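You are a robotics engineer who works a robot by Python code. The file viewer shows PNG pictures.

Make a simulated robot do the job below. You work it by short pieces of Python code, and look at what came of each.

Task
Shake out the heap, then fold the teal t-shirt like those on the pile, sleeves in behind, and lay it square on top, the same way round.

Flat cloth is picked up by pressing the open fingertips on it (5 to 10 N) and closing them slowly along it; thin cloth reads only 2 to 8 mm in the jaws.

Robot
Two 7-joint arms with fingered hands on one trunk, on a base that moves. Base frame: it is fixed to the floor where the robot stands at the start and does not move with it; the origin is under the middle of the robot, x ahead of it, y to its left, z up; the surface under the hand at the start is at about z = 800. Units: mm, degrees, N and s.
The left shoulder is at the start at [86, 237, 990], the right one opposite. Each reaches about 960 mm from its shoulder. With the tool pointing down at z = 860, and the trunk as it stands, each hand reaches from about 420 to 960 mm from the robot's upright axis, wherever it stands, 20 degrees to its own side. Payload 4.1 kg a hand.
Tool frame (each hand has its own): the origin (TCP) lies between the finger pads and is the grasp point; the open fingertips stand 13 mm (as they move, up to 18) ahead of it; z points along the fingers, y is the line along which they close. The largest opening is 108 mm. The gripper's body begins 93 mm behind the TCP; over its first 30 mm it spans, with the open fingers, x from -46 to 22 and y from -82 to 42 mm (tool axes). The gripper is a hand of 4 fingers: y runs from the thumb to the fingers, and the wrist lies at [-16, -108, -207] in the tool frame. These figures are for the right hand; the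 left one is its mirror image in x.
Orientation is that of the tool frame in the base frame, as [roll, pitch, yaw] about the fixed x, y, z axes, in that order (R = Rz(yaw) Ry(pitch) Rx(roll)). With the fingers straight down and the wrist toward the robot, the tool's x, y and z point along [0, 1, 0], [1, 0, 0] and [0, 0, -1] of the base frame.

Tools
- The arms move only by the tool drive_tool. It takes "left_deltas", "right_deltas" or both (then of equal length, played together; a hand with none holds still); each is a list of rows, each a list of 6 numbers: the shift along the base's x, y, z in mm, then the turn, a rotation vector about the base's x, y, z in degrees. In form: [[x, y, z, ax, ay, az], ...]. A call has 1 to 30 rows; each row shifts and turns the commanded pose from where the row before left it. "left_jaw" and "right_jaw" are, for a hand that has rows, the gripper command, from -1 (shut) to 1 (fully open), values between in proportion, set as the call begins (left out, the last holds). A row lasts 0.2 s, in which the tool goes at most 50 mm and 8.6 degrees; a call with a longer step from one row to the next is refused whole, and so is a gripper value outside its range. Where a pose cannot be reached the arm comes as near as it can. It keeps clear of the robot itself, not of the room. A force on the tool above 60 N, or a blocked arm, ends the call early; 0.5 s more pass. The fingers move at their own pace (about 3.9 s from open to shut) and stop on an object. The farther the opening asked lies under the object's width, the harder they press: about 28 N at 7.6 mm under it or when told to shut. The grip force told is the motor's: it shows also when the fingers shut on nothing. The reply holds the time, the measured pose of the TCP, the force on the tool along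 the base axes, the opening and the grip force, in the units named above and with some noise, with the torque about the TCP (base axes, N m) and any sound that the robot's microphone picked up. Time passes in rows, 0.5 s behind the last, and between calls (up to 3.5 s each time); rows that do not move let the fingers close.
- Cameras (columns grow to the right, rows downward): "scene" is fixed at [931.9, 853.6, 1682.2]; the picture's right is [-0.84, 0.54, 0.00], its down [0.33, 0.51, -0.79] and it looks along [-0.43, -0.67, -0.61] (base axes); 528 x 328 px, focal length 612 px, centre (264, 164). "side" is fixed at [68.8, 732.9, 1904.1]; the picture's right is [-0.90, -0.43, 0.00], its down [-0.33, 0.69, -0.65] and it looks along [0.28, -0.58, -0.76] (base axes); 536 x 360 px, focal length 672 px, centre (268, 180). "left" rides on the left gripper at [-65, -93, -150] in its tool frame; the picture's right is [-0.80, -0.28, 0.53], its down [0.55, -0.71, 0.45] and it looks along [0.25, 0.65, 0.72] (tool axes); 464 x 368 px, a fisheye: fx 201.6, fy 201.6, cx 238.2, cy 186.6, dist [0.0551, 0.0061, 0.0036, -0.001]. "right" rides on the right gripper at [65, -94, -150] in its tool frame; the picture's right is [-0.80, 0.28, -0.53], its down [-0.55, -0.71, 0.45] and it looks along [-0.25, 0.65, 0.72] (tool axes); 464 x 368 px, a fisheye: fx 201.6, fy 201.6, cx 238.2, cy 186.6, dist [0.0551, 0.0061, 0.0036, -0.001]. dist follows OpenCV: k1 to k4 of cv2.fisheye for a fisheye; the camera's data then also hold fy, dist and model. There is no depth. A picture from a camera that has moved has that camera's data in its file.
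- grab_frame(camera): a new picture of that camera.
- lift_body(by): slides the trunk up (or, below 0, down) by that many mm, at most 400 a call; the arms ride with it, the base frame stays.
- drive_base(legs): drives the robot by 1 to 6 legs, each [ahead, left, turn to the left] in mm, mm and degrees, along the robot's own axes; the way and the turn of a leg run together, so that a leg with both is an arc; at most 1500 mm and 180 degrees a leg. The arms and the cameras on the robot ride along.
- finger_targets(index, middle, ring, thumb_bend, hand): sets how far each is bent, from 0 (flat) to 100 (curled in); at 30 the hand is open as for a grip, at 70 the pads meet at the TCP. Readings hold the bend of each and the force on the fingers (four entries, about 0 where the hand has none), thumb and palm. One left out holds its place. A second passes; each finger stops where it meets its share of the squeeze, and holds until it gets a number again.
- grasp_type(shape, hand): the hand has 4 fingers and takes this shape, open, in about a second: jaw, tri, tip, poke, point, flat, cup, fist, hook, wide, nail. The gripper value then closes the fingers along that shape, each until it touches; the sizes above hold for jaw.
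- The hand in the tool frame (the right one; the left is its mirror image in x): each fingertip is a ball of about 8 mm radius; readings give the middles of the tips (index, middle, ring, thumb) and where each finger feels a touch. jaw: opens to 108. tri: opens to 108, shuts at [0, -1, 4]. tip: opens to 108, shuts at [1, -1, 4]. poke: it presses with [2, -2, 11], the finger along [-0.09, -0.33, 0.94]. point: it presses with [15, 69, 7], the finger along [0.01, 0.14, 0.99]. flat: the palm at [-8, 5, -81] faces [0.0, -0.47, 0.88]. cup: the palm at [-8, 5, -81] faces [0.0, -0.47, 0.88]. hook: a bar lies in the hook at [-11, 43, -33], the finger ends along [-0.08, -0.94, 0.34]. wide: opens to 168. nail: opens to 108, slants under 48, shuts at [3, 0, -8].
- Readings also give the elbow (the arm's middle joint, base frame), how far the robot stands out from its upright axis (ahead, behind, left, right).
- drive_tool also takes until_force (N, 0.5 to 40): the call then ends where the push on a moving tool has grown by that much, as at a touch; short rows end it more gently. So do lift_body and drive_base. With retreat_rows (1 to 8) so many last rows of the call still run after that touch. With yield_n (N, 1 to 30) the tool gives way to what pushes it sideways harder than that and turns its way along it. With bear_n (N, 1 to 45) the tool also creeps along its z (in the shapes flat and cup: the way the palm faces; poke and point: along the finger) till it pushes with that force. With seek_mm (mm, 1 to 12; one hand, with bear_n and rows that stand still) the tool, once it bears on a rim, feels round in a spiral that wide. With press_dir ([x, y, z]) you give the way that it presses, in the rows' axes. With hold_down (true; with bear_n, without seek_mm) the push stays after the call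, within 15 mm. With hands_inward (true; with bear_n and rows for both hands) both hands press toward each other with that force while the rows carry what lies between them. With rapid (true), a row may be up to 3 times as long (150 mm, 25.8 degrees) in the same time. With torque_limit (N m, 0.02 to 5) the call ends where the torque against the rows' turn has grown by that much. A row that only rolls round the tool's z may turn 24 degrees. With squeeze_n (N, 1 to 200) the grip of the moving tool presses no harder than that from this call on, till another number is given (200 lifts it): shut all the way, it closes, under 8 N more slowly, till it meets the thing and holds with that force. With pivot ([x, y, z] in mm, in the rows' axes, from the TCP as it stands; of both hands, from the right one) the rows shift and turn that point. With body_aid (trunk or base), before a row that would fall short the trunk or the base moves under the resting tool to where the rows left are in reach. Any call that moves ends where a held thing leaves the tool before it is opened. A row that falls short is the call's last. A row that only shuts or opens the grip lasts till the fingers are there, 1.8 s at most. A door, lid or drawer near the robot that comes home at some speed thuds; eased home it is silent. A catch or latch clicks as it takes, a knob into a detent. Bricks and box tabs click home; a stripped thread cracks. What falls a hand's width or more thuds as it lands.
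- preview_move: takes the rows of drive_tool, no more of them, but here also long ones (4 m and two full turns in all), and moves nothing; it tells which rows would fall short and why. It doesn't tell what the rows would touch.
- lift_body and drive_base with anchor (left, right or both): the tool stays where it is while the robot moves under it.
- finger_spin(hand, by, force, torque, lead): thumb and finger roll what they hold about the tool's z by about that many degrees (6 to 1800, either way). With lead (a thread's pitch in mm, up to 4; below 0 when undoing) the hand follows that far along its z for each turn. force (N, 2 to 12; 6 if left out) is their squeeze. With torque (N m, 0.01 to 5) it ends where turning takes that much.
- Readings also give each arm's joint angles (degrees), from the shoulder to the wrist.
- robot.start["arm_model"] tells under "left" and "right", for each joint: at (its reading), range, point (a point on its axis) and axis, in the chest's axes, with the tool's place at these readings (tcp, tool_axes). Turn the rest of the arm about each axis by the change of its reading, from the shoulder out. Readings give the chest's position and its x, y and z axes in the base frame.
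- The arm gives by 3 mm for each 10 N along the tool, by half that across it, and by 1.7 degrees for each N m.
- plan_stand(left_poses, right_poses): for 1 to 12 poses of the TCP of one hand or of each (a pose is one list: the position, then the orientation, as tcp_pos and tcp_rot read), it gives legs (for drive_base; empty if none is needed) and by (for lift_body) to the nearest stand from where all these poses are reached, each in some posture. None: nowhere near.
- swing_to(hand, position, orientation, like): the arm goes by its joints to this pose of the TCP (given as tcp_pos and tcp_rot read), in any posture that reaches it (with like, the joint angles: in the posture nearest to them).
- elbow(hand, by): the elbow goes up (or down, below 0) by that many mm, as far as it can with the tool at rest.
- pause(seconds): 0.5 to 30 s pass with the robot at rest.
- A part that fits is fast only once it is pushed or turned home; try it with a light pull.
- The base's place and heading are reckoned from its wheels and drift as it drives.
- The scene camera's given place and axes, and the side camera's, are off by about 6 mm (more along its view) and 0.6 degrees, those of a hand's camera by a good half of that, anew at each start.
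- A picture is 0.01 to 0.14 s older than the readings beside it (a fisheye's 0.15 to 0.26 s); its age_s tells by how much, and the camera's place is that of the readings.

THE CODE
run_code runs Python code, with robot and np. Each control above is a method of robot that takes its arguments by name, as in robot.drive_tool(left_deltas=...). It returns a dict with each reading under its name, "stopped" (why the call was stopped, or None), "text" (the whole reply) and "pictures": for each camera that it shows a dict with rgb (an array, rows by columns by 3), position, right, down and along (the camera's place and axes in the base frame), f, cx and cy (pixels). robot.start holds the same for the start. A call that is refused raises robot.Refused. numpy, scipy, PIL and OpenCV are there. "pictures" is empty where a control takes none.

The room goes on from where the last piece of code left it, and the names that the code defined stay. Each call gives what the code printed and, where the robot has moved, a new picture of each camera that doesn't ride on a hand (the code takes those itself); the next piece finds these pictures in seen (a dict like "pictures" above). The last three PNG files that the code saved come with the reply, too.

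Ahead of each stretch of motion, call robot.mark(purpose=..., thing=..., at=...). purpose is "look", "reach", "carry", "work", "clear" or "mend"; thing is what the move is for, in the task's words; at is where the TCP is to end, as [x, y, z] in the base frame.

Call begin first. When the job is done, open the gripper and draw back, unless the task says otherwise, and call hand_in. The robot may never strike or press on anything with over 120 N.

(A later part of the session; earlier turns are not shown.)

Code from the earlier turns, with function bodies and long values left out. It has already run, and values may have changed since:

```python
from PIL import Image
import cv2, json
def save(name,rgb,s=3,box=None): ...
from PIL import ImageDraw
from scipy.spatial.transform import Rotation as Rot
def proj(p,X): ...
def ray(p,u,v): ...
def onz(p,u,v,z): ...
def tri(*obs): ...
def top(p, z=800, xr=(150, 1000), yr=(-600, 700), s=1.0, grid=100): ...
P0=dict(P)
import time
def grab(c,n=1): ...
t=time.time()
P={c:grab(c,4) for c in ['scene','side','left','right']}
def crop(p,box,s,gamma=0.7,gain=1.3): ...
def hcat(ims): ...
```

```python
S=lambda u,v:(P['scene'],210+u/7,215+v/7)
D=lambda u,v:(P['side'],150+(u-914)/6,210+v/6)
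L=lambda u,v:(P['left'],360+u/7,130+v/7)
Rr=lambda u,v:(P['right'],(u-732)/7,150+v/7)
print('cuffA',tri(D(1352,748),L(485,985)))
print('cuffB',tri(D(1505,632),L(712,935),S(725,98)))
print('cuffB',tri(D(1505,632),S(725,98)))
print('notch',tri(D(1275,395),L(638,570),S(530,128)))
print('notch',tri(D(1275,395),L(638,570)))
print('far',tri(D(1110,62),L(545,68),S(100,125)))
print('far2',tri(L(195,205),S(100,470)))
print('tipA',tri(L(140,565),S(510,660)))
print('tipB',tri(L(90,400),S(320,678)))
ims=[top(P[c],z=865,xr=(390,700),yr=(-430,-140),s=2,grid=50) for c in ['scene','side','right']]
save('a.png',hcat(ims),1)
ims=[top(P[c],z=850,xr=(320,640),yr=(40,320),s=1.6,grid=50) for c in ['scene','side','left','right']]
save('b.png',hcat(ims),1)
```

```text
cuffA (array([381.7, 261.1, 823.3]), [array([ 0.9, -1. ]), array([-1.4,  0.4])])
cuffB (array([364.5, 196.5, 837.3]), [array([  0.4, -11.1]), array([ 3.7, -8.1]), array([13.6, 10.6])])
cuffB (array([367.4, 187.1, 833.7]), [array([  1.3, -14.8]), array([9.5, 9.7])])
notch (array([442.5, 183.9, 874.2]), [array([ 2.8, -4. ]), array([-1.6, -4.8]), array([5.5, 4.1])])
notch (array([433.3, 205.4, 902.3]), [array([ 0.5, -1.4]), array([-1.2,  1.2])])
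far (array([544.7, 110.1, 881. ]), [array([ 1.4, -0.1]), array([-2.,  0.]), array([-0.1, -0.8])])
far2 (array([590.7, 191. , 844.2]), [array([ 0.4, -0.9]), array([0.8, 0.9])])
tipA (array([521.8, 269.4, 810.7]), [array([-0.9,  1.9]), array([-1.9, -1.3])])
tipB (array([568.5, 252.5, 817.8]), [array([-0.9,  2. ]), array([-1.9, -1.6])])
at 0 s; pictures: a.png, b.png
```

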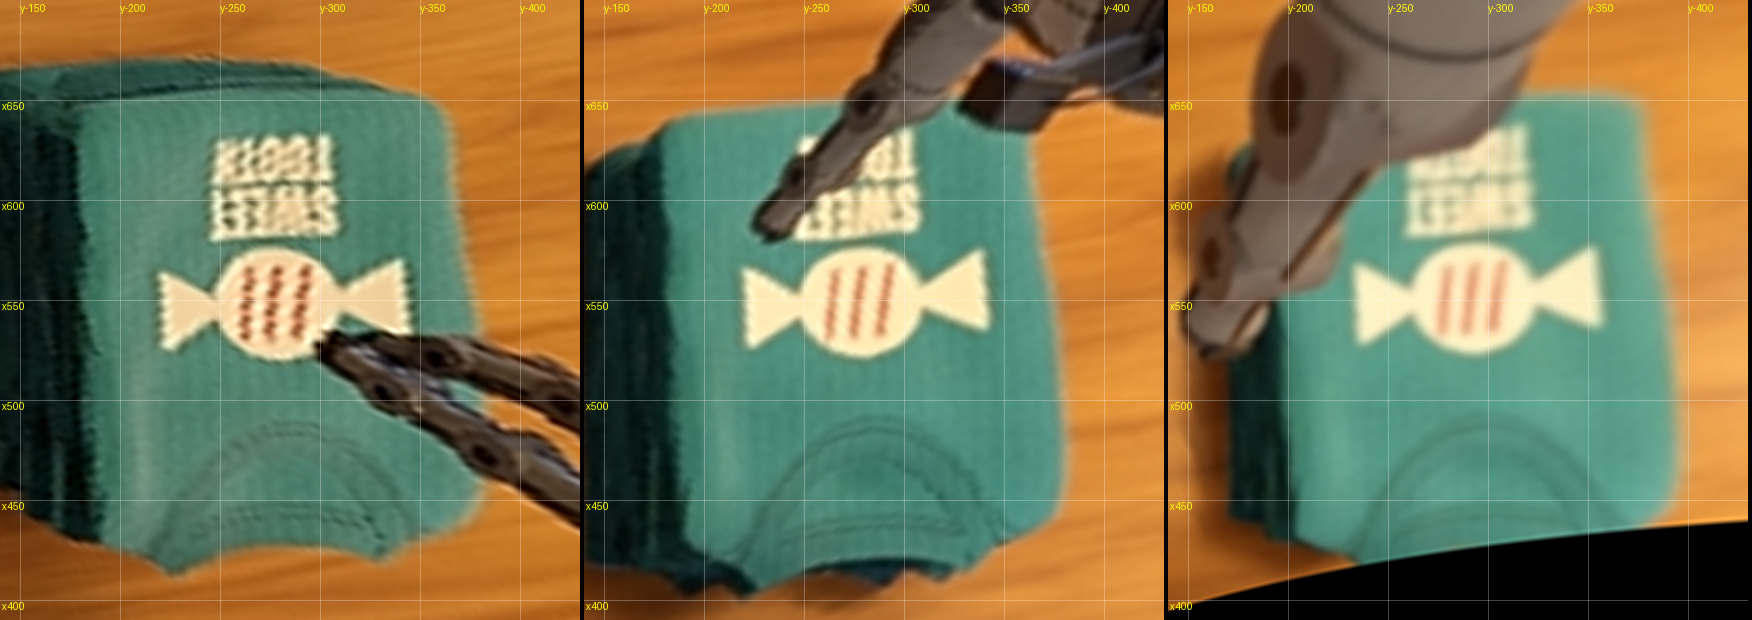

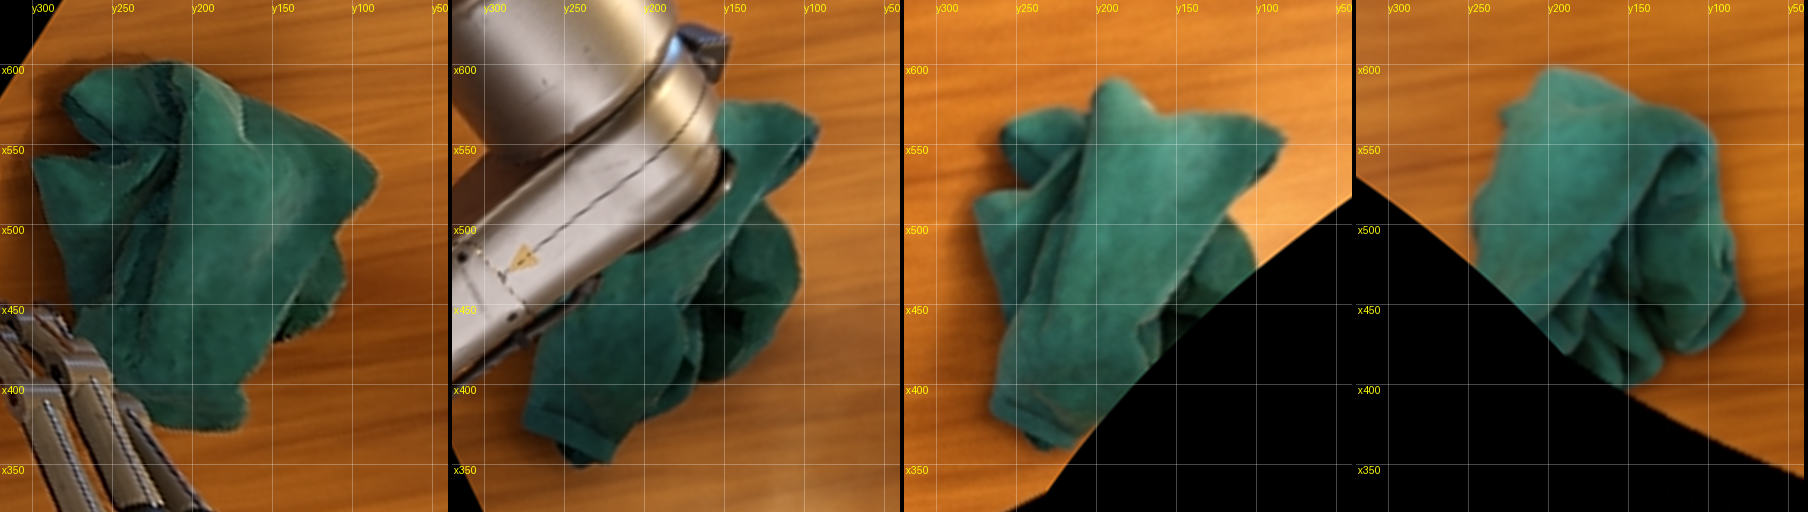

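```python
ims=[top(P[c],z=0,xr=(-1200,600),yr=(-1300,700),s=0.45,grid=200) for c in ['scene','side']]
save('a.png',hcat(ims),1)
AM=robot.start['arm_model']
def fk(h,q,full=False):
    m=AM[h]; R=np.eye(3); t=np.zeros(3); pts=[]; axs=[]
    for i in range(7):
        a=np.array(m['axis'][i]); a=a/np.linalg.norm(a); p=np.array(m['point'][i])
        pts.append(R@p+t); axs.append(R@a)
        Ri=Rot.from_rotvec(a*np.radians(q[i]-m['at'][i])).as_matrix()
        t=R@(p-Ri@p)+t; R=R@Ri
    X=R@np.array(m['tcp'])+t; T=R@np.array(m['tool_axes']).T
    return (X,T,np.array(pts),np.array(axs)) if full else (X,T)
def ik(h,X,T,chest,q0,it=150):
    # X,T in base frame ; chest=(pos,yaw)
    Rc=Rot.from_euler('z',chest[1],degrees=True).as_matrix()
    Xc=Rc.T@(np.array(X,float)-chest[0]); Tc=Rc.T@T
    q=np.array(q0,float); rg=np.array(AM[h]['range'])
    for k in range(it):
        x,t,pts,axs=fk(h,q,True)
        e=np.r_[(Xc-x)/300,Rot.from_matrix(Tc@t.T).as_rotvec()]
        if np.linalg.norm(e)<1e-3: break
        J=np.vstack([np.cross(axs,x-pts).T/300,axs.T])
        w=np.ones(7)
        for _ in range(3):
            Jw=J*w; dq=w*(Jw.T@np.linalg.solve(Jw@Jw.T+1e-3*np.eye(6),e))
            bad=((q<=rg[:,0]+2.01)&(dq<0))|((q>=rg[:,1]-2.01)&(dq>0))
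            if not bad.any(): break
            w[bad]=0
        dq=np.degrees(dq); dq*=min(1,15/max(abs(dq).max(),1e-9))
        q=np.clip(q+dq,rg[:,0]+2,rg[:,1]-2)
    return q,np.linalg.norm(e[:3])*300,np.degrees(np.linalg.norm(e[3:]))
def RPY(r): return Rot.from_euler('xyz',r,degrees=True).as_matrix()
def ORI(z,y):
    z=np.array(z,float); z/=np.linalg.norm(z); y=np.array(y,float); y-=z*(y@z); y/=np.linalg.norm(y)
    return np.stack([np.cross(y,z),y,z],1)
def DOWN(yaw=0,tilt=0,side=0):
    # yaw: heading of tool y (thumb->fingers); tilt>0 : fingers point forward along that heading
    return (Rot.from_euler('z',yaw,degrees=True)*Rot.from_euler('y',-tilt,degrees=True)*Rot.from_euler('x',side,degrees=True)).as_matrix()@ORI([0,0,-1],[1,0,0])
ST=robot.start
print(DOWN(0,30).round(2))
for zc in [983,1150,1300]:
  for h in ['left']:
    q0=ST[h+'_joint angles']
    for tilt in [0,30]:
        print(zc,tilt)
        for x in [300,400,500,600,700,800,900]:
            print(x,[int(round(ik(h,[x,y,815],DOWN(0,tilt),(np.array([0,0,zc]),0),q0)[1])) for y in [400,250,100,-50,-200,-350]])
```

```text
[[ 0.    0.87  0.5 ]
 [ 1.    0.    0.  ]
 [ 0.    0.5  -0.87]]
983 0
300 [79, 131, 133, 48, 0, 0]
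400 [34, 73, 80, 13, 0, 0]
500 [0, 22, 12, 0, 0, 0]
600 [0, 0, 0, 0, 0, 0]
700 [0, 0, 0, 0, 0, 20]
800 [0, 0, 0, 0, 4, 103]
900 [0, 0, 0, 29, 98, 186]
983 30
300 [95, 101, 161, 331, 0, 7]
400 [21, 74, 114, 40, 0, 0]
500 [0, 22, 0, 0, 0, 0]
600 [0, 0, 0, 0, 0, 0]
700 [0, 0, 0, 0, 0, 0]
800 [0, 0, 0, 0, 0, 107]
900 [0, 0, 0, 0, 21, 137]
1150 0
300 [10, 57, 129, 17, 0, 29]
400 [0, 36, 0, 0, 0, 0]
500 [0, 0, 0, 0, 0, 0]
600 [0, 0, 0, 0, 0, 2]
700 [0, 0, 0, 0, 0, 56]
800 [0, 0, 0, 0, 24, 153]
900 [21, 0, 0, 50, 114, 217]
1150 30
300 [0, 13, 169, 245, 336, 56]
400 [0, 83, 149, 233, 0, 48]
500 [0, 86, 154, 0, 0, 24]
600 [0, 0, 0, 0, 0, 22]
700 [0, 0, 0, 0, 0, 47]
800 [0, 0, 0, 0, 0, 91]
900 [0, 0, 0, 0, 49, 148]
1300 0
300 [0, 156, 221, 306, 0, 83]
400 [0, 158, 223, 0, 0, 61]
500 [0, 0, 0, 0, 0, 61]
600 [0, 0, 0, 0, 0, 65]
700 [0, 0, 0, 0, 0, 140]
800 [0, 0, 0, 0, 81, 213]
900 [64, 54, 60, 106, 193, 269]
1300 30
300 [0, 196, 252, 330, 423, 76]
400 [0, 191, 245, 323, 0, 86]
500 [0, 198, 263, 0, 0, 87]
600 [0, 0, 0, 0, 0, 107]
700 [0, 0, 0, 0, 0, 133]
800 [0, 0, 0, 0, 42, 116]
900 [14, 0, 12, 49, 112, 210]
at 0 s; pictures: a.png
```

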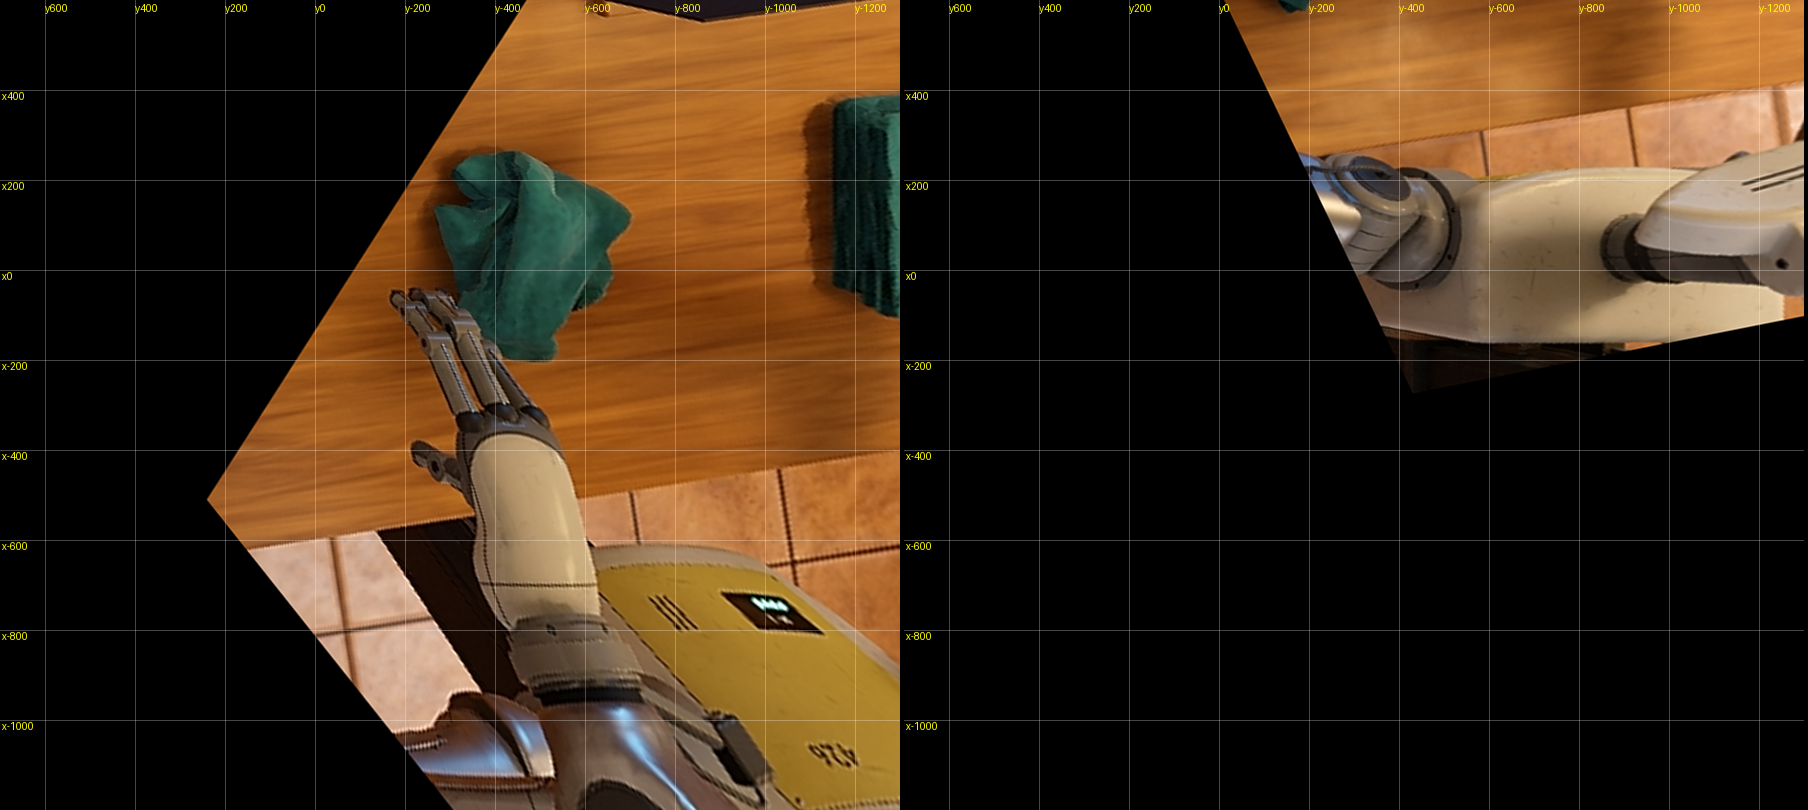

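```python
from scipy.spatial.transform import Slerp
from scipy.ndimage import gaussian_filter1d
ST=dict(robot.start)
def upd(r,show=True):
    for k,v in r.items():
        if k not in('pictures',): ST[k]=v
    if show:
        print('t',r.get('time'),'stopped:',r.get('stopped'))
        for h in['left','right']:
            if h+'_tcp_pos' in r:
                print(' ',h,r[h+'_tcp_pos'],r[h+'_tcp_rot'],'F',r.get(h+'_force'),'gap',r.get(h+'_finger_gap'),'grip',r.get(h+'_grip_force'),'ff',r.get(h+'_finger forces'),'q',np.round(r.get(h+'_joint angles',[0])).tolist())
        known=('time','left_','right_','trunk travel','robot x','stands out','chest ')
        for l in r.get('text','').split('\n'):
            if l and not l.startswith(known): print('  >',l)
    return r
def pose(h): return np.array(ST[h+'_tcp_pos'],float),RPY(ST[h+'_tcp_rot'])
def mkrows(wps,step=42,rstep=7.5,blend=20,ease=True,start=None):
    # wps: {hand:[(X,T),...]} same count per hand ; returns {hand:rows}
    hs=list(wps); n=len(wps[hs[0]])
    K={}
    for h in hs:
        k=[(start or {}).get(h) or pose(h)]
        for X,T in wps[h]:
            k.append((k[-1][0] if X is None else np.array(X,float), k[-1][1] if T is None else T))
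        K[h]=k
    cost=[max(max(np.linalg.norm(K[h][i+1][0]-K[h][i][0])/step,np.degrees(Rot.from_matrix(K[h][i+1][1]@K[h][i][1].T).magnitude())/rstep) for h in hs)+1e-4 for i in range(n)]
    s=np.r_[0,np.cumsum(cost)]; tot=s[-1]
    M=600; ss=np.linspace(0,tot,M+1)
    if ease and tot>1.5:
        N=int(np.ceil(tot+1.2)); v=np.ones(N); v[0]=v[-1]=0.4
    else:
        N=max(1,int(np.ceil(tot-1e-2))); v=np.ones(N)
    u=np.r_[0,np.cumsum(v)]/v.sum()*tot; u[-1]=tot
    out={}
    for h in hs:
        Xs=np.array([k[0] for k in K[h]]); D_=np.stack([np.interp(ss,s,Xs[:,j]) for j in range(3)],1)
        if blend and n>1:
            sig=min(blend/step/tot*M,M/6); pad=M
            E=np.vstack([2*D_[0]-D_[:0:-1],D_,2*D_[-1]-D_[-2::-1]])
            D_=gaussian_filter1d(E,sig,axis=0)[pad:pad+M+1]
        Xu=np.stack([np.interp(u,ss,D_[:,j]) for j in range(3)],1)
        Ru=Slerp(s,Rot.from_matrix([k[1] for k in K[h]]))(np.clip(u,0,tot))
        out[h]=[np.r_[Xu[i+1]-Xu[i],np.degrees((Ru[i+1]*Ru[i].inv()).as_rotvec())].round(2).tolist() for i in range(N)]
    return out
def prev(rows,full=False):
    r=robot.preview_move(**{h+'_deltas':v[:30] for h,v in rows.items()})
    print('preview:',r['text'][:900]); return r
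def run(rows,show=True,**kw):
    n=len(next(iter(rows.values()))); r=None
    for i in range(0,n,30):
        r=robot.drive_tool(**{h+'_deltas':v[i:i+30] for h,v in rows.items()},**kw)
        upd(r,show and (i+30>=n or r.get('stopped')))
        if r.get('stopped'): break
    return r
def move(left=None,right=None,step=42,rstep=7.5,blend=20,ease=True,dry=False,hold=0,**kw):
    w={h:v for h,v in(('left',left),('right',right)) if v}
    rows=mkrows(w,step,rstep,blend,ease)
    for h in rows: rows[h]+= [[0]*6]*hold
    if dry:
        print(len(next(iter(rows.values()))),'rows')
        if len(next(iter(rows.values())))>30: rows=mkrows(w,step*3,rstep*3,blend,False)
        return prev(rows)
    return run(rows,**kw)
def jaw(gap): return float(np.clip(gap/54-1,-1,1))
off=np.array([-200,100,170.])
def test(h,X,T,off=off):
    rows=mkrows({h:[(np.array(X)-off,T)]},100,20,0,False)
    r=robot.preview_move(**{h+'_deltas':rows[h]}); return r
r=test('right',[410,228,830],DOWN(70)); print(r)
for h,X,T in [('right',[450,200,1400],DOWN(45,45)),('right',[450,200,1400],DOWN(45,0)),('left',[450,250,1150],DOWN(-45,70)),('left',[200,300,812],DOWN(-80)),('right',[200,300,812],DOWN(90)),('left',[620,400,812],DOWN(-80)),('right',[200,-20,812],DOWN(90)),('left',[200,-20,812],DOWN(-80)),('right',[620,-100,812],DOWN(90)),('left',[660,280,812],DOWN(0))]:
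    print(h,X,test(h,X,T)['text'][:400])
```

```text
{'stopped': None, 'text': 'right hand would fall short: row 5 (row 5: joint 7 at its end (1 is at the shoulder); short by 52.0 mm and 8.0 degrees; another posture of the arm reaches the last pose; with body_aid the robot looks for a place from which the rows are in reach)\nright fingertips at the last pose, as now bent (base frame): [[621.0, 187.0, 657.0], [639.0, 182.0, 657.0], [656.0, 176.0, 661.0], [595.0, 67.0, 659.0]]', 'right hand would fall short': 'row 5 (row 5: joint 7 at its end (1 is at the shoulder); short by 52.0 mm and 8.0 degrees; another posture of the arm reaches the last pose; with body_aid the robot looks for a place from which the rows are in reach)', 'right fingertips at the last pose, as now bent (base frame)': [[621.0, 187.0, 657.0], [639.0, 182.0, 657.0], [656.0, 176.0, 661.0], [595.0, 67.0, 659.0]], 'pictures': {}}
right [450, 200, 1400] every row is in reach
right fingertips at the last pose, as now bent (base frame): [[675.0, 138.0, 1271.0], [689.0, 125.0, 1272.0], [700.0, 110.0, 1275.0], [624.0, 64.0, 1186.0]]
right [450, 200, 1400] right hand would fall short: row 3 (row 3: joint 7 at its end (1 is at the shoulder); short by 33.0 mm and 6.0 degrees; another posture of the arm reaches the last pose; with body_aid the robot looks for a place from which the rows are in reach)
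right fingertips at the last pose, as now bent (base frame): [[686.0, 149.0, 1227.0], [700.0, 136.0, 1227.0], [713.0, 123.0, 1231.0], [611.0, 51.0, 1229.0
left [450, 250, 1150] every row is in reach
left fingertips at the last pose, as now bent (base frame): [[660.0, 125.0, 1037.0], [673.0, 138.0, 1038.0], [683.0, 154.0, 1040.0], [640.0, 167.0, 923.0]]
left [200, 300, 812] left hand would fall short: row 4, 5, 6 (row 4: joint 4 at its end (1 is at the shoulder); short by 53.0 mm and 9.0 degrees; another posture of the arm reaches the last pose; with body_aid the robot looks for a place from which the rows are in reach)
left fingertips at the last pose, as now bent (base frame): [[400.0, 138.0, 639.0], [419.0, 140.0, 639.0], [437.0, 143.0, 643.0], [395.0, 260.0, 641.
right [200, 300, 812] every row is in reach
right fingertips at the last pose, as now bent (base frame): [[390.0, 260.0, 639.0], [409.0, 261.0, 639.0], [427.0, 261.0, 643.0], [406.0, 138.0, 640.0]]
left [620, 400, 812] left hand would fall short: row 6 (row 6: the arm is stretched; short by 35.0 mm and 5.0 degrees; no clear posture reaches the last pose from here; it does with the base 100.0 mm ahead and 0.0 to the left; it does with the tool turned by [25.0, -17.0, 0.0] degrees about the base axes; with body_aid the robot looks for a place from which the rows are in reach)
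left fingertips at the last pose, as n
right [200, -20, 812] every row is in reach
right fingertips at the last pose, as now bent (base frame): [[390.0, -60.0, 639.0], [409.0, -59.0, 639.0], [427.0, -59.0, 643.0], [406.0, -182.0, 641.0]]
left [200, -20, 812] left hand would fall short: row 3, 4, 5, 6, 7, 8 (row 3: joint 4 at its end (1 is at the shoulder); short by 46.0 mm and 5.0 degrees; another posture of the arm reaches the last pose; with body_aid the robot looks for a place from which the rows are in reach)
left fingertips at the last pose, as now bent (base frame): [[400.0, -183.0, 639.0], [419.0, -181.0, 639.0], [437.0, -177.0, 643.0], [395.0,
right [620, -100, 812] right hand would fall short: row 3, 4, 5, 6 (row 3: joint 7 at its end (1 is at the shoulder); short by 31.0 mm and 6.0 degrees; no clear posture reaches the last pose from here; it does with the base 100.0 mm ahead and 0.0 to the left; it does with the tool turned by [0.0, -30.0, 0.0] degrees about the base axes; with body_aid the robot looks for a place from which the rows are in reach)
right fi
left [660, 280, 812] every row is in reach
left fingertips at the last pose, as now bent (base frame): [[919.0, 170.0, 639.0], [920.0, 189.0, 639.0], [920.0, 207.0, 643.0], [797.0, 186.0, 641.0]]
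at 0 s; pictures: scene, side
```

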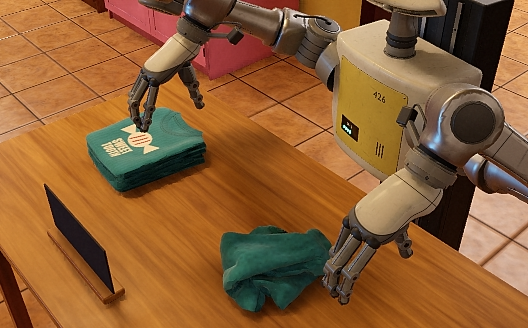

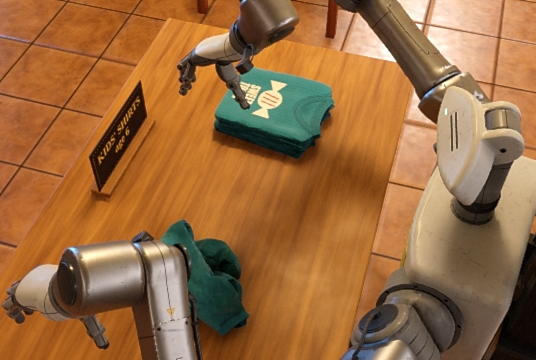

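```python
rng=np.random.default_rng(0)
def sols(h,X,T,chest,n=30):
    rg=np.array(AM[h]['range']); out=[]
    for i in range(n):
        q0=rg[:,0]+rng.random(7)*(rg[:,1]-rg[:,0])
        q0[:4]=np.array([60,60,0,90])+rng.normal(size=4)*25
        q,e,a=ik(h,X,T,chest,q0,80)
        if e<2 and a<1:
            mar=np.minimum(q-rg[:,0],rg[:,1]-q).min()
            el=fk(h,q,True)[2][3]+chest[0]
            out.append((mar,q.round(),el.round()))
    out.sort(key=lambda t:-t[0]); return out
ch=(np.array([-200,100,1100.]),0)
for h,X,T in [('right',[410,228,830],DOWN(70)),('right',[410,228,830],DOWN(30)),('right',[450,200,1400],DOWN(45,45)),('right',[210,300,812],DOWN(80)),('right',[210,40,812],DOWN(80)),('right',[620,-100,812],DOWN(30)),('right',[620,200,812],DOWN(30)),('right',[660,0,812],DOWN(8)),('right',[200,60,805],DOWN(30,80))]:
    s=sols(h,X,T,ch); print(h,X)
    for br in(-1,1):
        t=[a for a in s if np.sign(a[1][5])==br]
        if t: print('   ',round(t[0][0]),t[0][1],t[0][2])
```

```text
right [410, 228, 830]
    47 [ 68.  24. -63.  97.  64. -62.  13.] [ 247. -189.  992.]
    22 [  50.   -0.  -16.   77. -140.   90.  150.] [182. -84. 872.]
right [410, 228, 830]
    41 [ 73.  23. -76. 103.  41. -73.  69.] [ 257. -175. 1019.]
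    45 [  88.   25.  -82.   85. -119.   58. -122.] [ 272. -158. 1121.]
right [450, 200, 1400]
    47 [ 95.  30. -31.  97.  52. -68.  40.] [ 260. -183. 1205.]
    16 [ 121.   50.  -74.   76.  -84.   33. -156.] [ 171. -252. 1358.]
right [210, 300, 812]
    27 [ 48.   6. -60. 117.  42. -85.  18.] [ 171. -108.  855.]
    23 [ 103.   18. -101.   98. -101.   26. -149.] [ 263.  -85. 1195.]
right [210, 40, 812]
    9 [ 112.   48. -138.  123.  -69.   -4.  162.] [ 210. -271. 1283.]
    17 [ 116.   45. -127.  127. -145.    7. -111.] [ 209. -241. 1306.]
right [620, -100, 812]
    66 [ 68.  43. -66.  72.  72. -49.  14.] [ 222. -310. 1040.]
    7 [ 69.  -8.  75.  64. 157.  82. 113.] [225. -40. 958.]
right [620, 200, 812]
    34 [ 84.  11. -84.  49.  72. -45.  33.] [ 264.  -75. 1067.]
    3 [  74.   -2.   -1.   26. -161.   59.  169.] [ 244.  -37. 1011.]
right [660, 0, 812]
    49 [ 72.  26. -65.  58.  51. -57.  44.] [ 255. -197. 1021.]
    12 [  83.   27.  -85.   34.  -93.   44. -160.] [ 268. -183. 1088.]
right [200, 60, 805]
    32 [   8.   43.  -68.  112. -115.  -56.  133.] [ -68. -379.  806.]
    26 [-30.   6. -35. 118. -19.  28.  11.] [-309. -152.  756.]
at 0 s; pictures: none, as the robot has not moved
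```

```python
def rpy(T): return Rot.from_matrix(T).as_euler('xyz',degrees=True).round(2).tolist()
t=time.time()
robot.mark(purpose='reach',thing='the heap (teal t-shirt)',at=[410,215,960])
upd(robot.drive_base(legs=[[-200,100,0]]))
upd(robot.lift_body(by=120))
print(ST['robot x, y, heading'],ST['chest position'])
upd(robot.swing_to(hand='right',position=[410,205,975],orientation=rpy(DOWN(65)),like=[75,25,-63,97,64,-65,15]))
print(time.time()-t)
P={c:grab(c,3) for c in ['scene','side','left','right']}
save('a.png',hcat([crop(P['left'],(0,0,464,368),2,0.85,1.1),crop(P['right'],(0,0,464,368),2,0.85,1.1)]),1)
```

```text
t 1.8 stopped: None
  left [311.9, 541.2, 1068.5] [-179.7, 0.1, 90.3] F [1.1, 1.0, 0.5] gap 107.6 grip 0.2 ff [0.0, 0.0, 0.1, 0.1, 0.0, 0.1] q [48.0, 95.0, -4.0, 119.0, 94.0, -94.0, 42.0]
  right [362.4, 33.7, 1047.4] [-179.7, 0.0, 90.3] F [0.6, -1.1, 0.0] gap 108.0 grip 0.1 ff [0.0, 0.0, 0.0, 0.0, 0.0, 0.0] q [103.0, 53.0, -54.0, 100.0, -100.0, 101.0, -113.0]
t 3.9 stopped: None
  left [309.6, 543.1, 1188.6] [-179.9, 0.1, 90.3] F [1.2, -0.2, 0.3] gap 107.6 grip 0.0 ff [0.1, 0.1, 0.0, 0.0, 0.0, 0.0] q [48.0, 96.0, -4.0, 119.0, 95.0, -94.0, 42.0]
  right [360.6, 35.1, 1167.8] [-179.9, 0.2, 90.3] F [-0.4, -1.0, -0.2] gap 108.0 grip 0.0 ff [0.1, 0.0, 0.1, 0.1, 0.0, 0.0] q [103.0, 53.0, -54.0, 100.0, -100.0, 101.0, -113.0]
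[-200.5, 99.5, 0.2] [-195.0, 100.1, 1103.1]
t 8.1 stopped: None
  left [309.6, 542.8, 1189.5] [-179.9, 0.1, 90.3] F [0.9, -0.8, 0.7] gap 107.6 grip 0.0 ff [0.0, 0.0, 0.0, 0.0, 0.0, 0.0] q [48.0, 96.0, -4.0, 119.0, 95.0, -94.0, 42.0]
  right [410.3, 206.2, 974.0] [-179.8, -0.2, 155.0] F [0.0, 0.3, 0.1] gap 108.0 grip 0.1 ff [0.0, 0.0, 0.0, 0.0, 0.0, 0.1] q [78.0, 30.0, -55.0, 105.0, 72.0, -72.0, 23.0]
7.6275622844696045
at 8 s; pictures: scene, side, a.png
```

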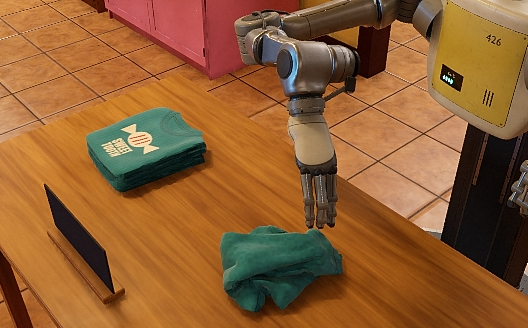

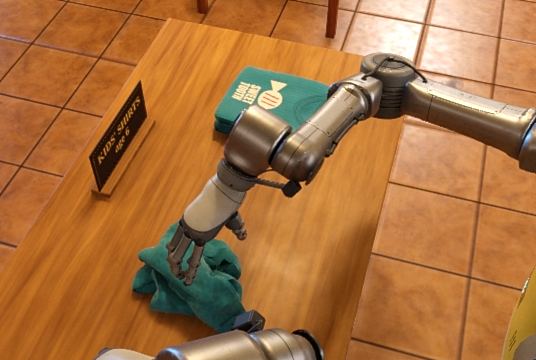

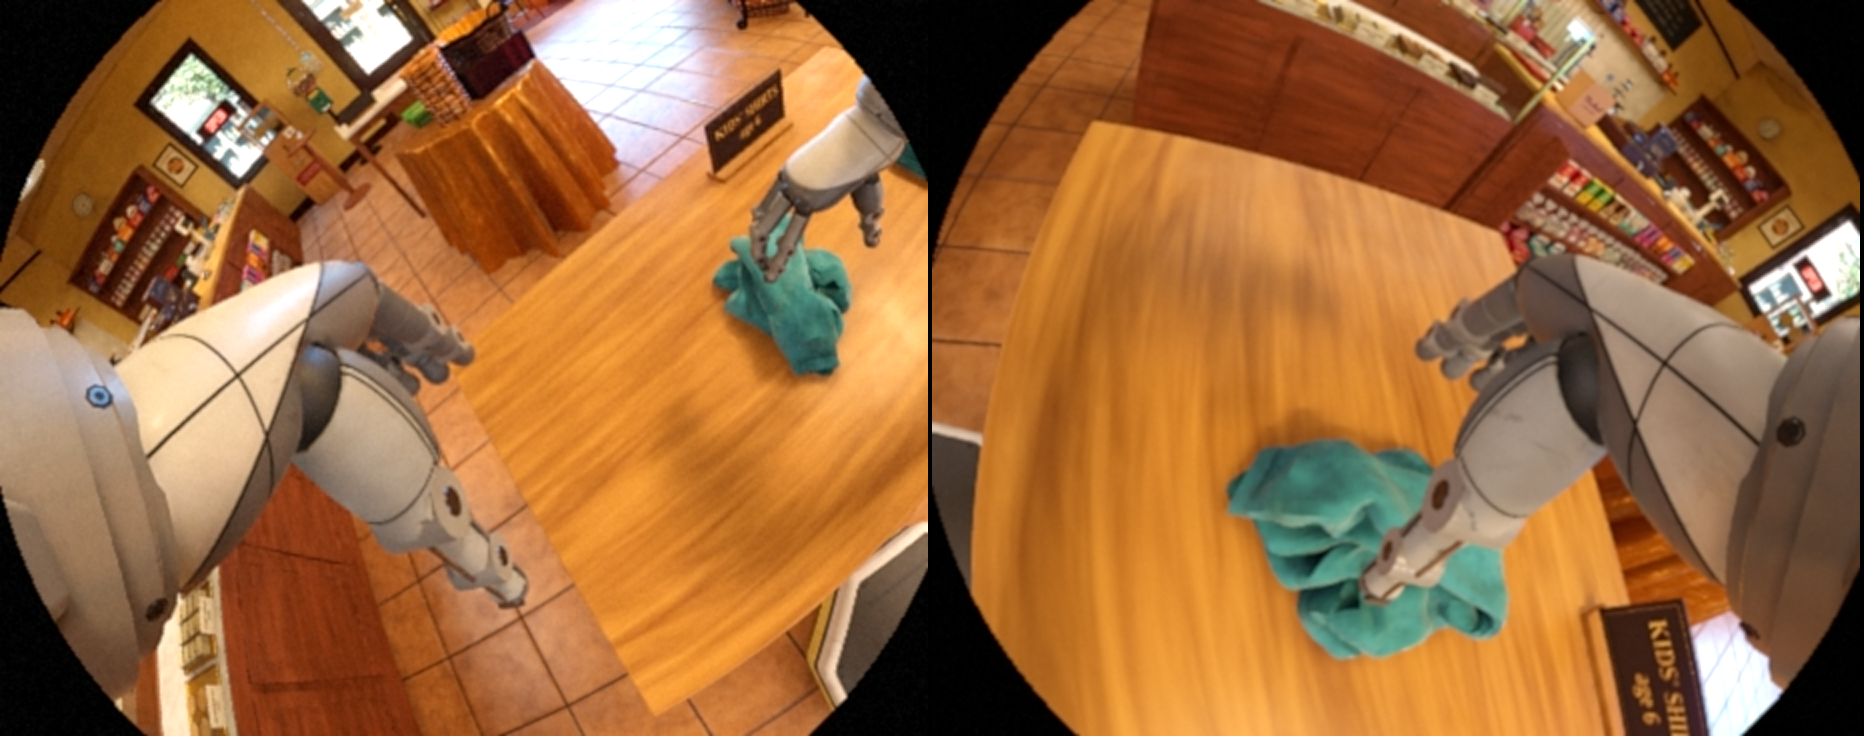

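```python
def tips(h):
    X,T=pose(h); return X+np.array(ST[h+'_fingertips'])@T.T
def cropm(p,box,s,pts=None,gamma=0.75,gain=1.2,ticks=True):
    im=Image.fromarray(crop(p,box,s,gamma,gain)); d=ImageDraw.Draw(im,'RGBA')
    if pts is not None and len(pts):
        for uv in proj(p,np.array(pts,float)):
            u,v=(uv-np.array(box[:2]))*s; d.ellipse([u-4,v-4,u+4,v+4],outline=(255,0,0,255),width=2)
    if ticks:
        for u in range((box[0]//20+1)*20,box[2],20): d.line([((u-box[0])*s,0),((u-box[0])*s,8)],fill='white'); d.text(((u-box[0])*s+2,8),str(u),fill='white')
        for v in range((box[1]//20+1)*20,box[3],20): d.line([(0,(v-box[1])*s),(8,(v-box[1])*s)],fill='white'); d.text((10,(v-box[1])*s-5),str(v),fill='white')
    return np.array(im)
tp=tips('right')
save('a.png',hcat([cropm(P['scene'],(210,170,360,320),6,tp),cropm(P['side'],(120,200,270,345),6,tp)]),1)
save('b.png',hcat([cropm(P['right'],(135,200,305,340),6,tp),cropm(P['left'],(345,85,455,200),7,tp)]),1)
```

```text
at 8 s; pictures: a.png, b.png
```

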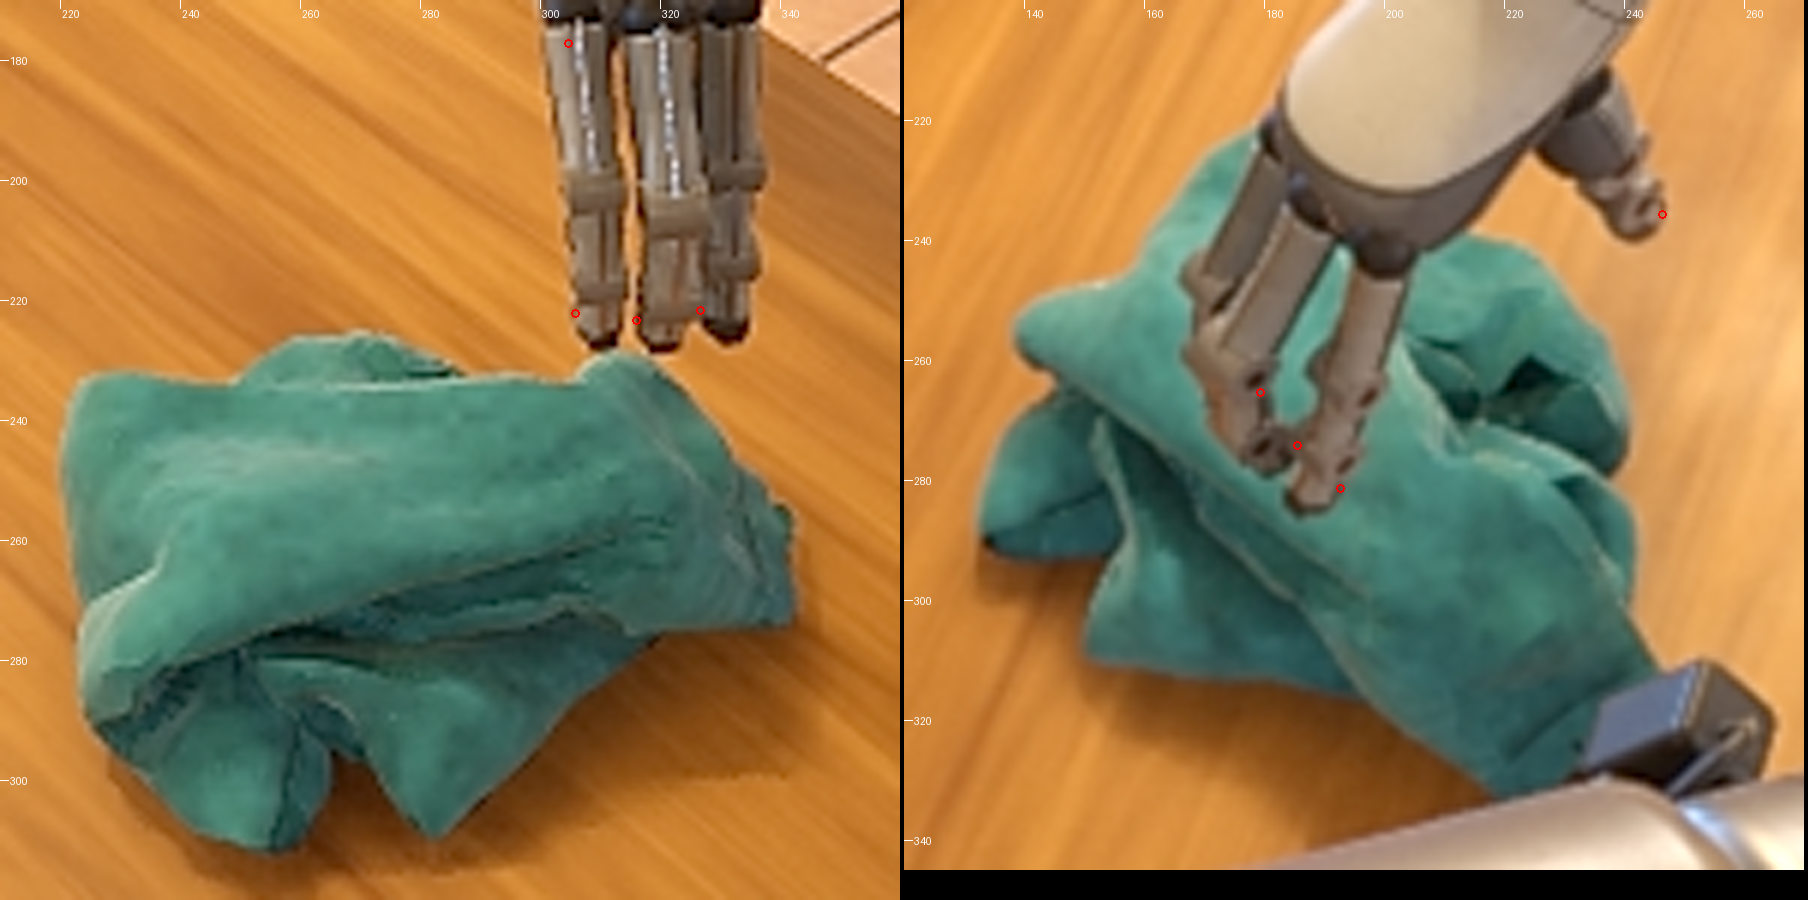

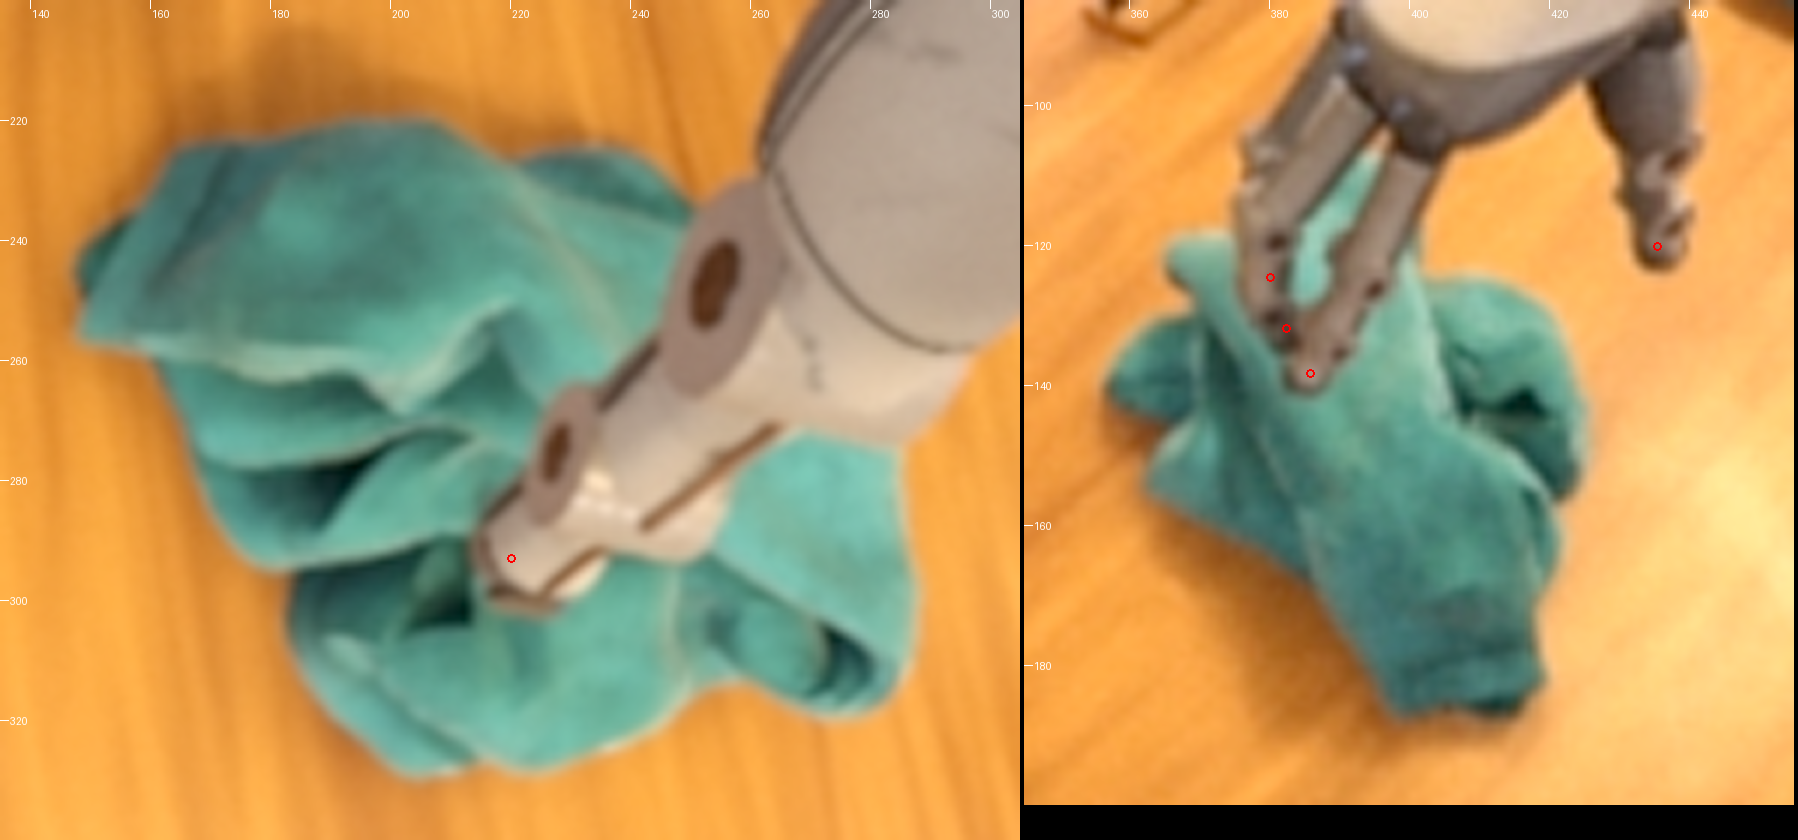

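```python
from scipy.optimize import least_squares
RAW={c:{k:np.array(P0[c][k]) for k in('position','right','down','along')} for c in('scene','side')}
CAL={'scene':[],'side':[]}; COR={}
def applycor(c,x):
    R=Rot.from_rotvec(np.radians(x[3:])).as_matrix()
    return dict(position=RAW[c]['position']+x[:3],right=R@RAW[c]['right'],down=R@RAW[c]['down'],along=R@RAW[c]['along'])
def refit():
    for c in CAL:
        def f(x):
            p=dict(P0[c]); p.update(applycor(c,x))
            return np.r_[np.concatenate([(proj(p,X)-uv)/w for X,uv,w in CAL[c]]),x[:3]/6,x[3:]/0.6]
        s=least_squares(f,np.zeros(6)); COR[c]=s.x; print(c,s.x.round(2),np.round(s.fun[:-6],1))
CAL['scene']+=[(tp[0],np.array([330.7,222.5]),1),(tp[1],np.array([320,224]),1),(tp[2],np.array([309.8,223.3]),1)]
CAL['side']+=[(tp[0],np.array([188,281.5]),1),(tp[3],np.array([241.5,235.7]),1)]
refit()
_grab=grab
def grab(c,n=1):
    p=_grab(c,n)
    if c in COR: p.update(applycor(c,COR[c]))
    return p
for c in COR: P[c].update(applycor(c,COR[c])); P0[c]=dict(P0[c])
print('A',tri((P['right'],165,225),(P['left'],398,187),(P['scene'],342,274)))
print('B',tri((P['right'],149,255),(P['left'],419,182)))
print('notch',tri((P['right'],218,250),(P['left'],407,146),(P['side'],211,276)))
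print('kink',tri((P['scene'],308,272),(P['side'],186,300)))
print('candy',tri((P['scene'],420/3,415/3),(P['side'],810/3,297/3)), tri((P['scene'],420/3,415/3),(P['side'],810/3,297/3),(P0['right'],1481/2-464,614/2)))
```

```text
scene [ 1.08 -1.07  0.16 -0.16 -0.14  0.19] [-0.   0.1 -0.   0.2 -0.  -0.3]
side [-1.42 -0.68  0.04 -0.1   0.22 -0.22] [-0.1 -0.   0.2  0. ]
A (array([379.9, 255.3, 806.1]), [array([0.3, 0.7]), array([-0.4,  0.3]), array([ 0.3, -0.5])])
B (array([354.5, 203.1, 814.5]), [array([-0.6,  0.1]), array([-0.3, -0.3])])
notch (array([423.7, 200.7, 898.3]), [array([-3.2, -0. ]), array([-1.7, -1.5]), array([ 1.1, -0.4])])
kink (array([457.3, 243.6, 849.2]), [array([-1.4, -1.5]), array([-0.4,  2.1])])
candy (array([ 547.6, -299.3,  854.2]), [array([0.8, 1.2]), array([ 0. , -1.5])]) (array([ 549.8, -297.2,  856.6]), [array([0.2, 1. ]), array([-1.2, -2. ]), array([-0.9,  1.8])])
at 8 s; pictures: none, as the robot has not moved
```

```python
robot.mark(purpose='reach',thing='sleeve of the teal t-shirt',at=[380,224,815])
move(right=[([382,224,900],DOWN(72)),([380,224,850],None)])
r=move(right=[([380,224,806],None)],step=8,ease=False,until_force=5)
def look(n=2,cams=('scene','side','left','right')):
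    global P
    P={c:grab(c,n) for c in cams}
    return P
def around(p,X,half,s,pts=None,**k):
    u,v=proj(p,np.array(X,float)); H,W=p['rgb'].shape[:2]
    hw,hh=(half,half) if np.isscalar(half) else half
    u0=int(np.clip(u-hw,0,max(0,W-2*hw))); v0=int(np.clip(v-hh,0,max(0,H-2*hh)))
    return cropm(p,(u0,v0,min(W,u0+2*hw),min(H,v0+2*hh)),s,pts,**k)
look()
tp=tips('right')
save('a.png',hcat([around(P[c],[400,220,840],70,4,tp) for c in('scene','side','left')]),1)
save('b.png',cropm(P['right'],(0,0,464,368),3,tp),1)
```

```text
t 10.2 stopped: None
  left [309.5, 542.6, 1189.7] [-179.9, 0.1, 90.3] F [1.3, -0.5, 1.2] gap 107.6 grip 0.2 ff [0.0, 0.0, 0.0, 0.0, 0.1, 0.0] q [48.0, 96.0, -4.0, 119.0, 95.0, -94.0, 42.0]
  right [379.9, 222.5, 850.9] [179.9, 0.1, 161.9] F [0.0, -0.6, -0.3] gap 108.0 grip 0.1 ff [0.0, 0.0, 0.0, 0.0, 0.1, 0.0] q [67.0, 27.0, -63.0, 106.0, 63.0, -65.0, 17.0]
  > right joints allow a turn about the tool's z of: [150.0, -180.0]
t 12.8 stopped: stopped in row 6 (right hand): the force on the tool changed by as much as was asked; the commanded pose now lies on the row's line, as far along as the tool got
  left [309.5, 542.7, 1189.5] [-179.9, 0.1, 90.3] F [1.1, -0.7, 1.8] gap 107.6 grip 0.0 ff [0.0, 0.0, 0.0, 0.0, 0.1, 0.0] q [48.0, 96.0, -4.0, 119.0, 95.0, -94.0, 42.0]
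  right [380.3, 223.6, 812.1] [179.7, 0.2, 161.9] F [0.1, -0.5, 0.2] gap 107.6 grip 0.1 ff [0.1, 1.3, 0.0, 0.1, 0.0, 0.0] q [64.0, 26.0, -65.0, 105.0, 59.0, -62.0, 16.0]
  > right joints allow a turn about the tool's z of: [90.0, -180.0]
  > stopped in row 6 (right hand): the force on the tool changed by as much as was asked; the commanded pose now lies on the row's line, as far along as the tool got
at 13 s; pictures: scene, side, a.png, b.png
```

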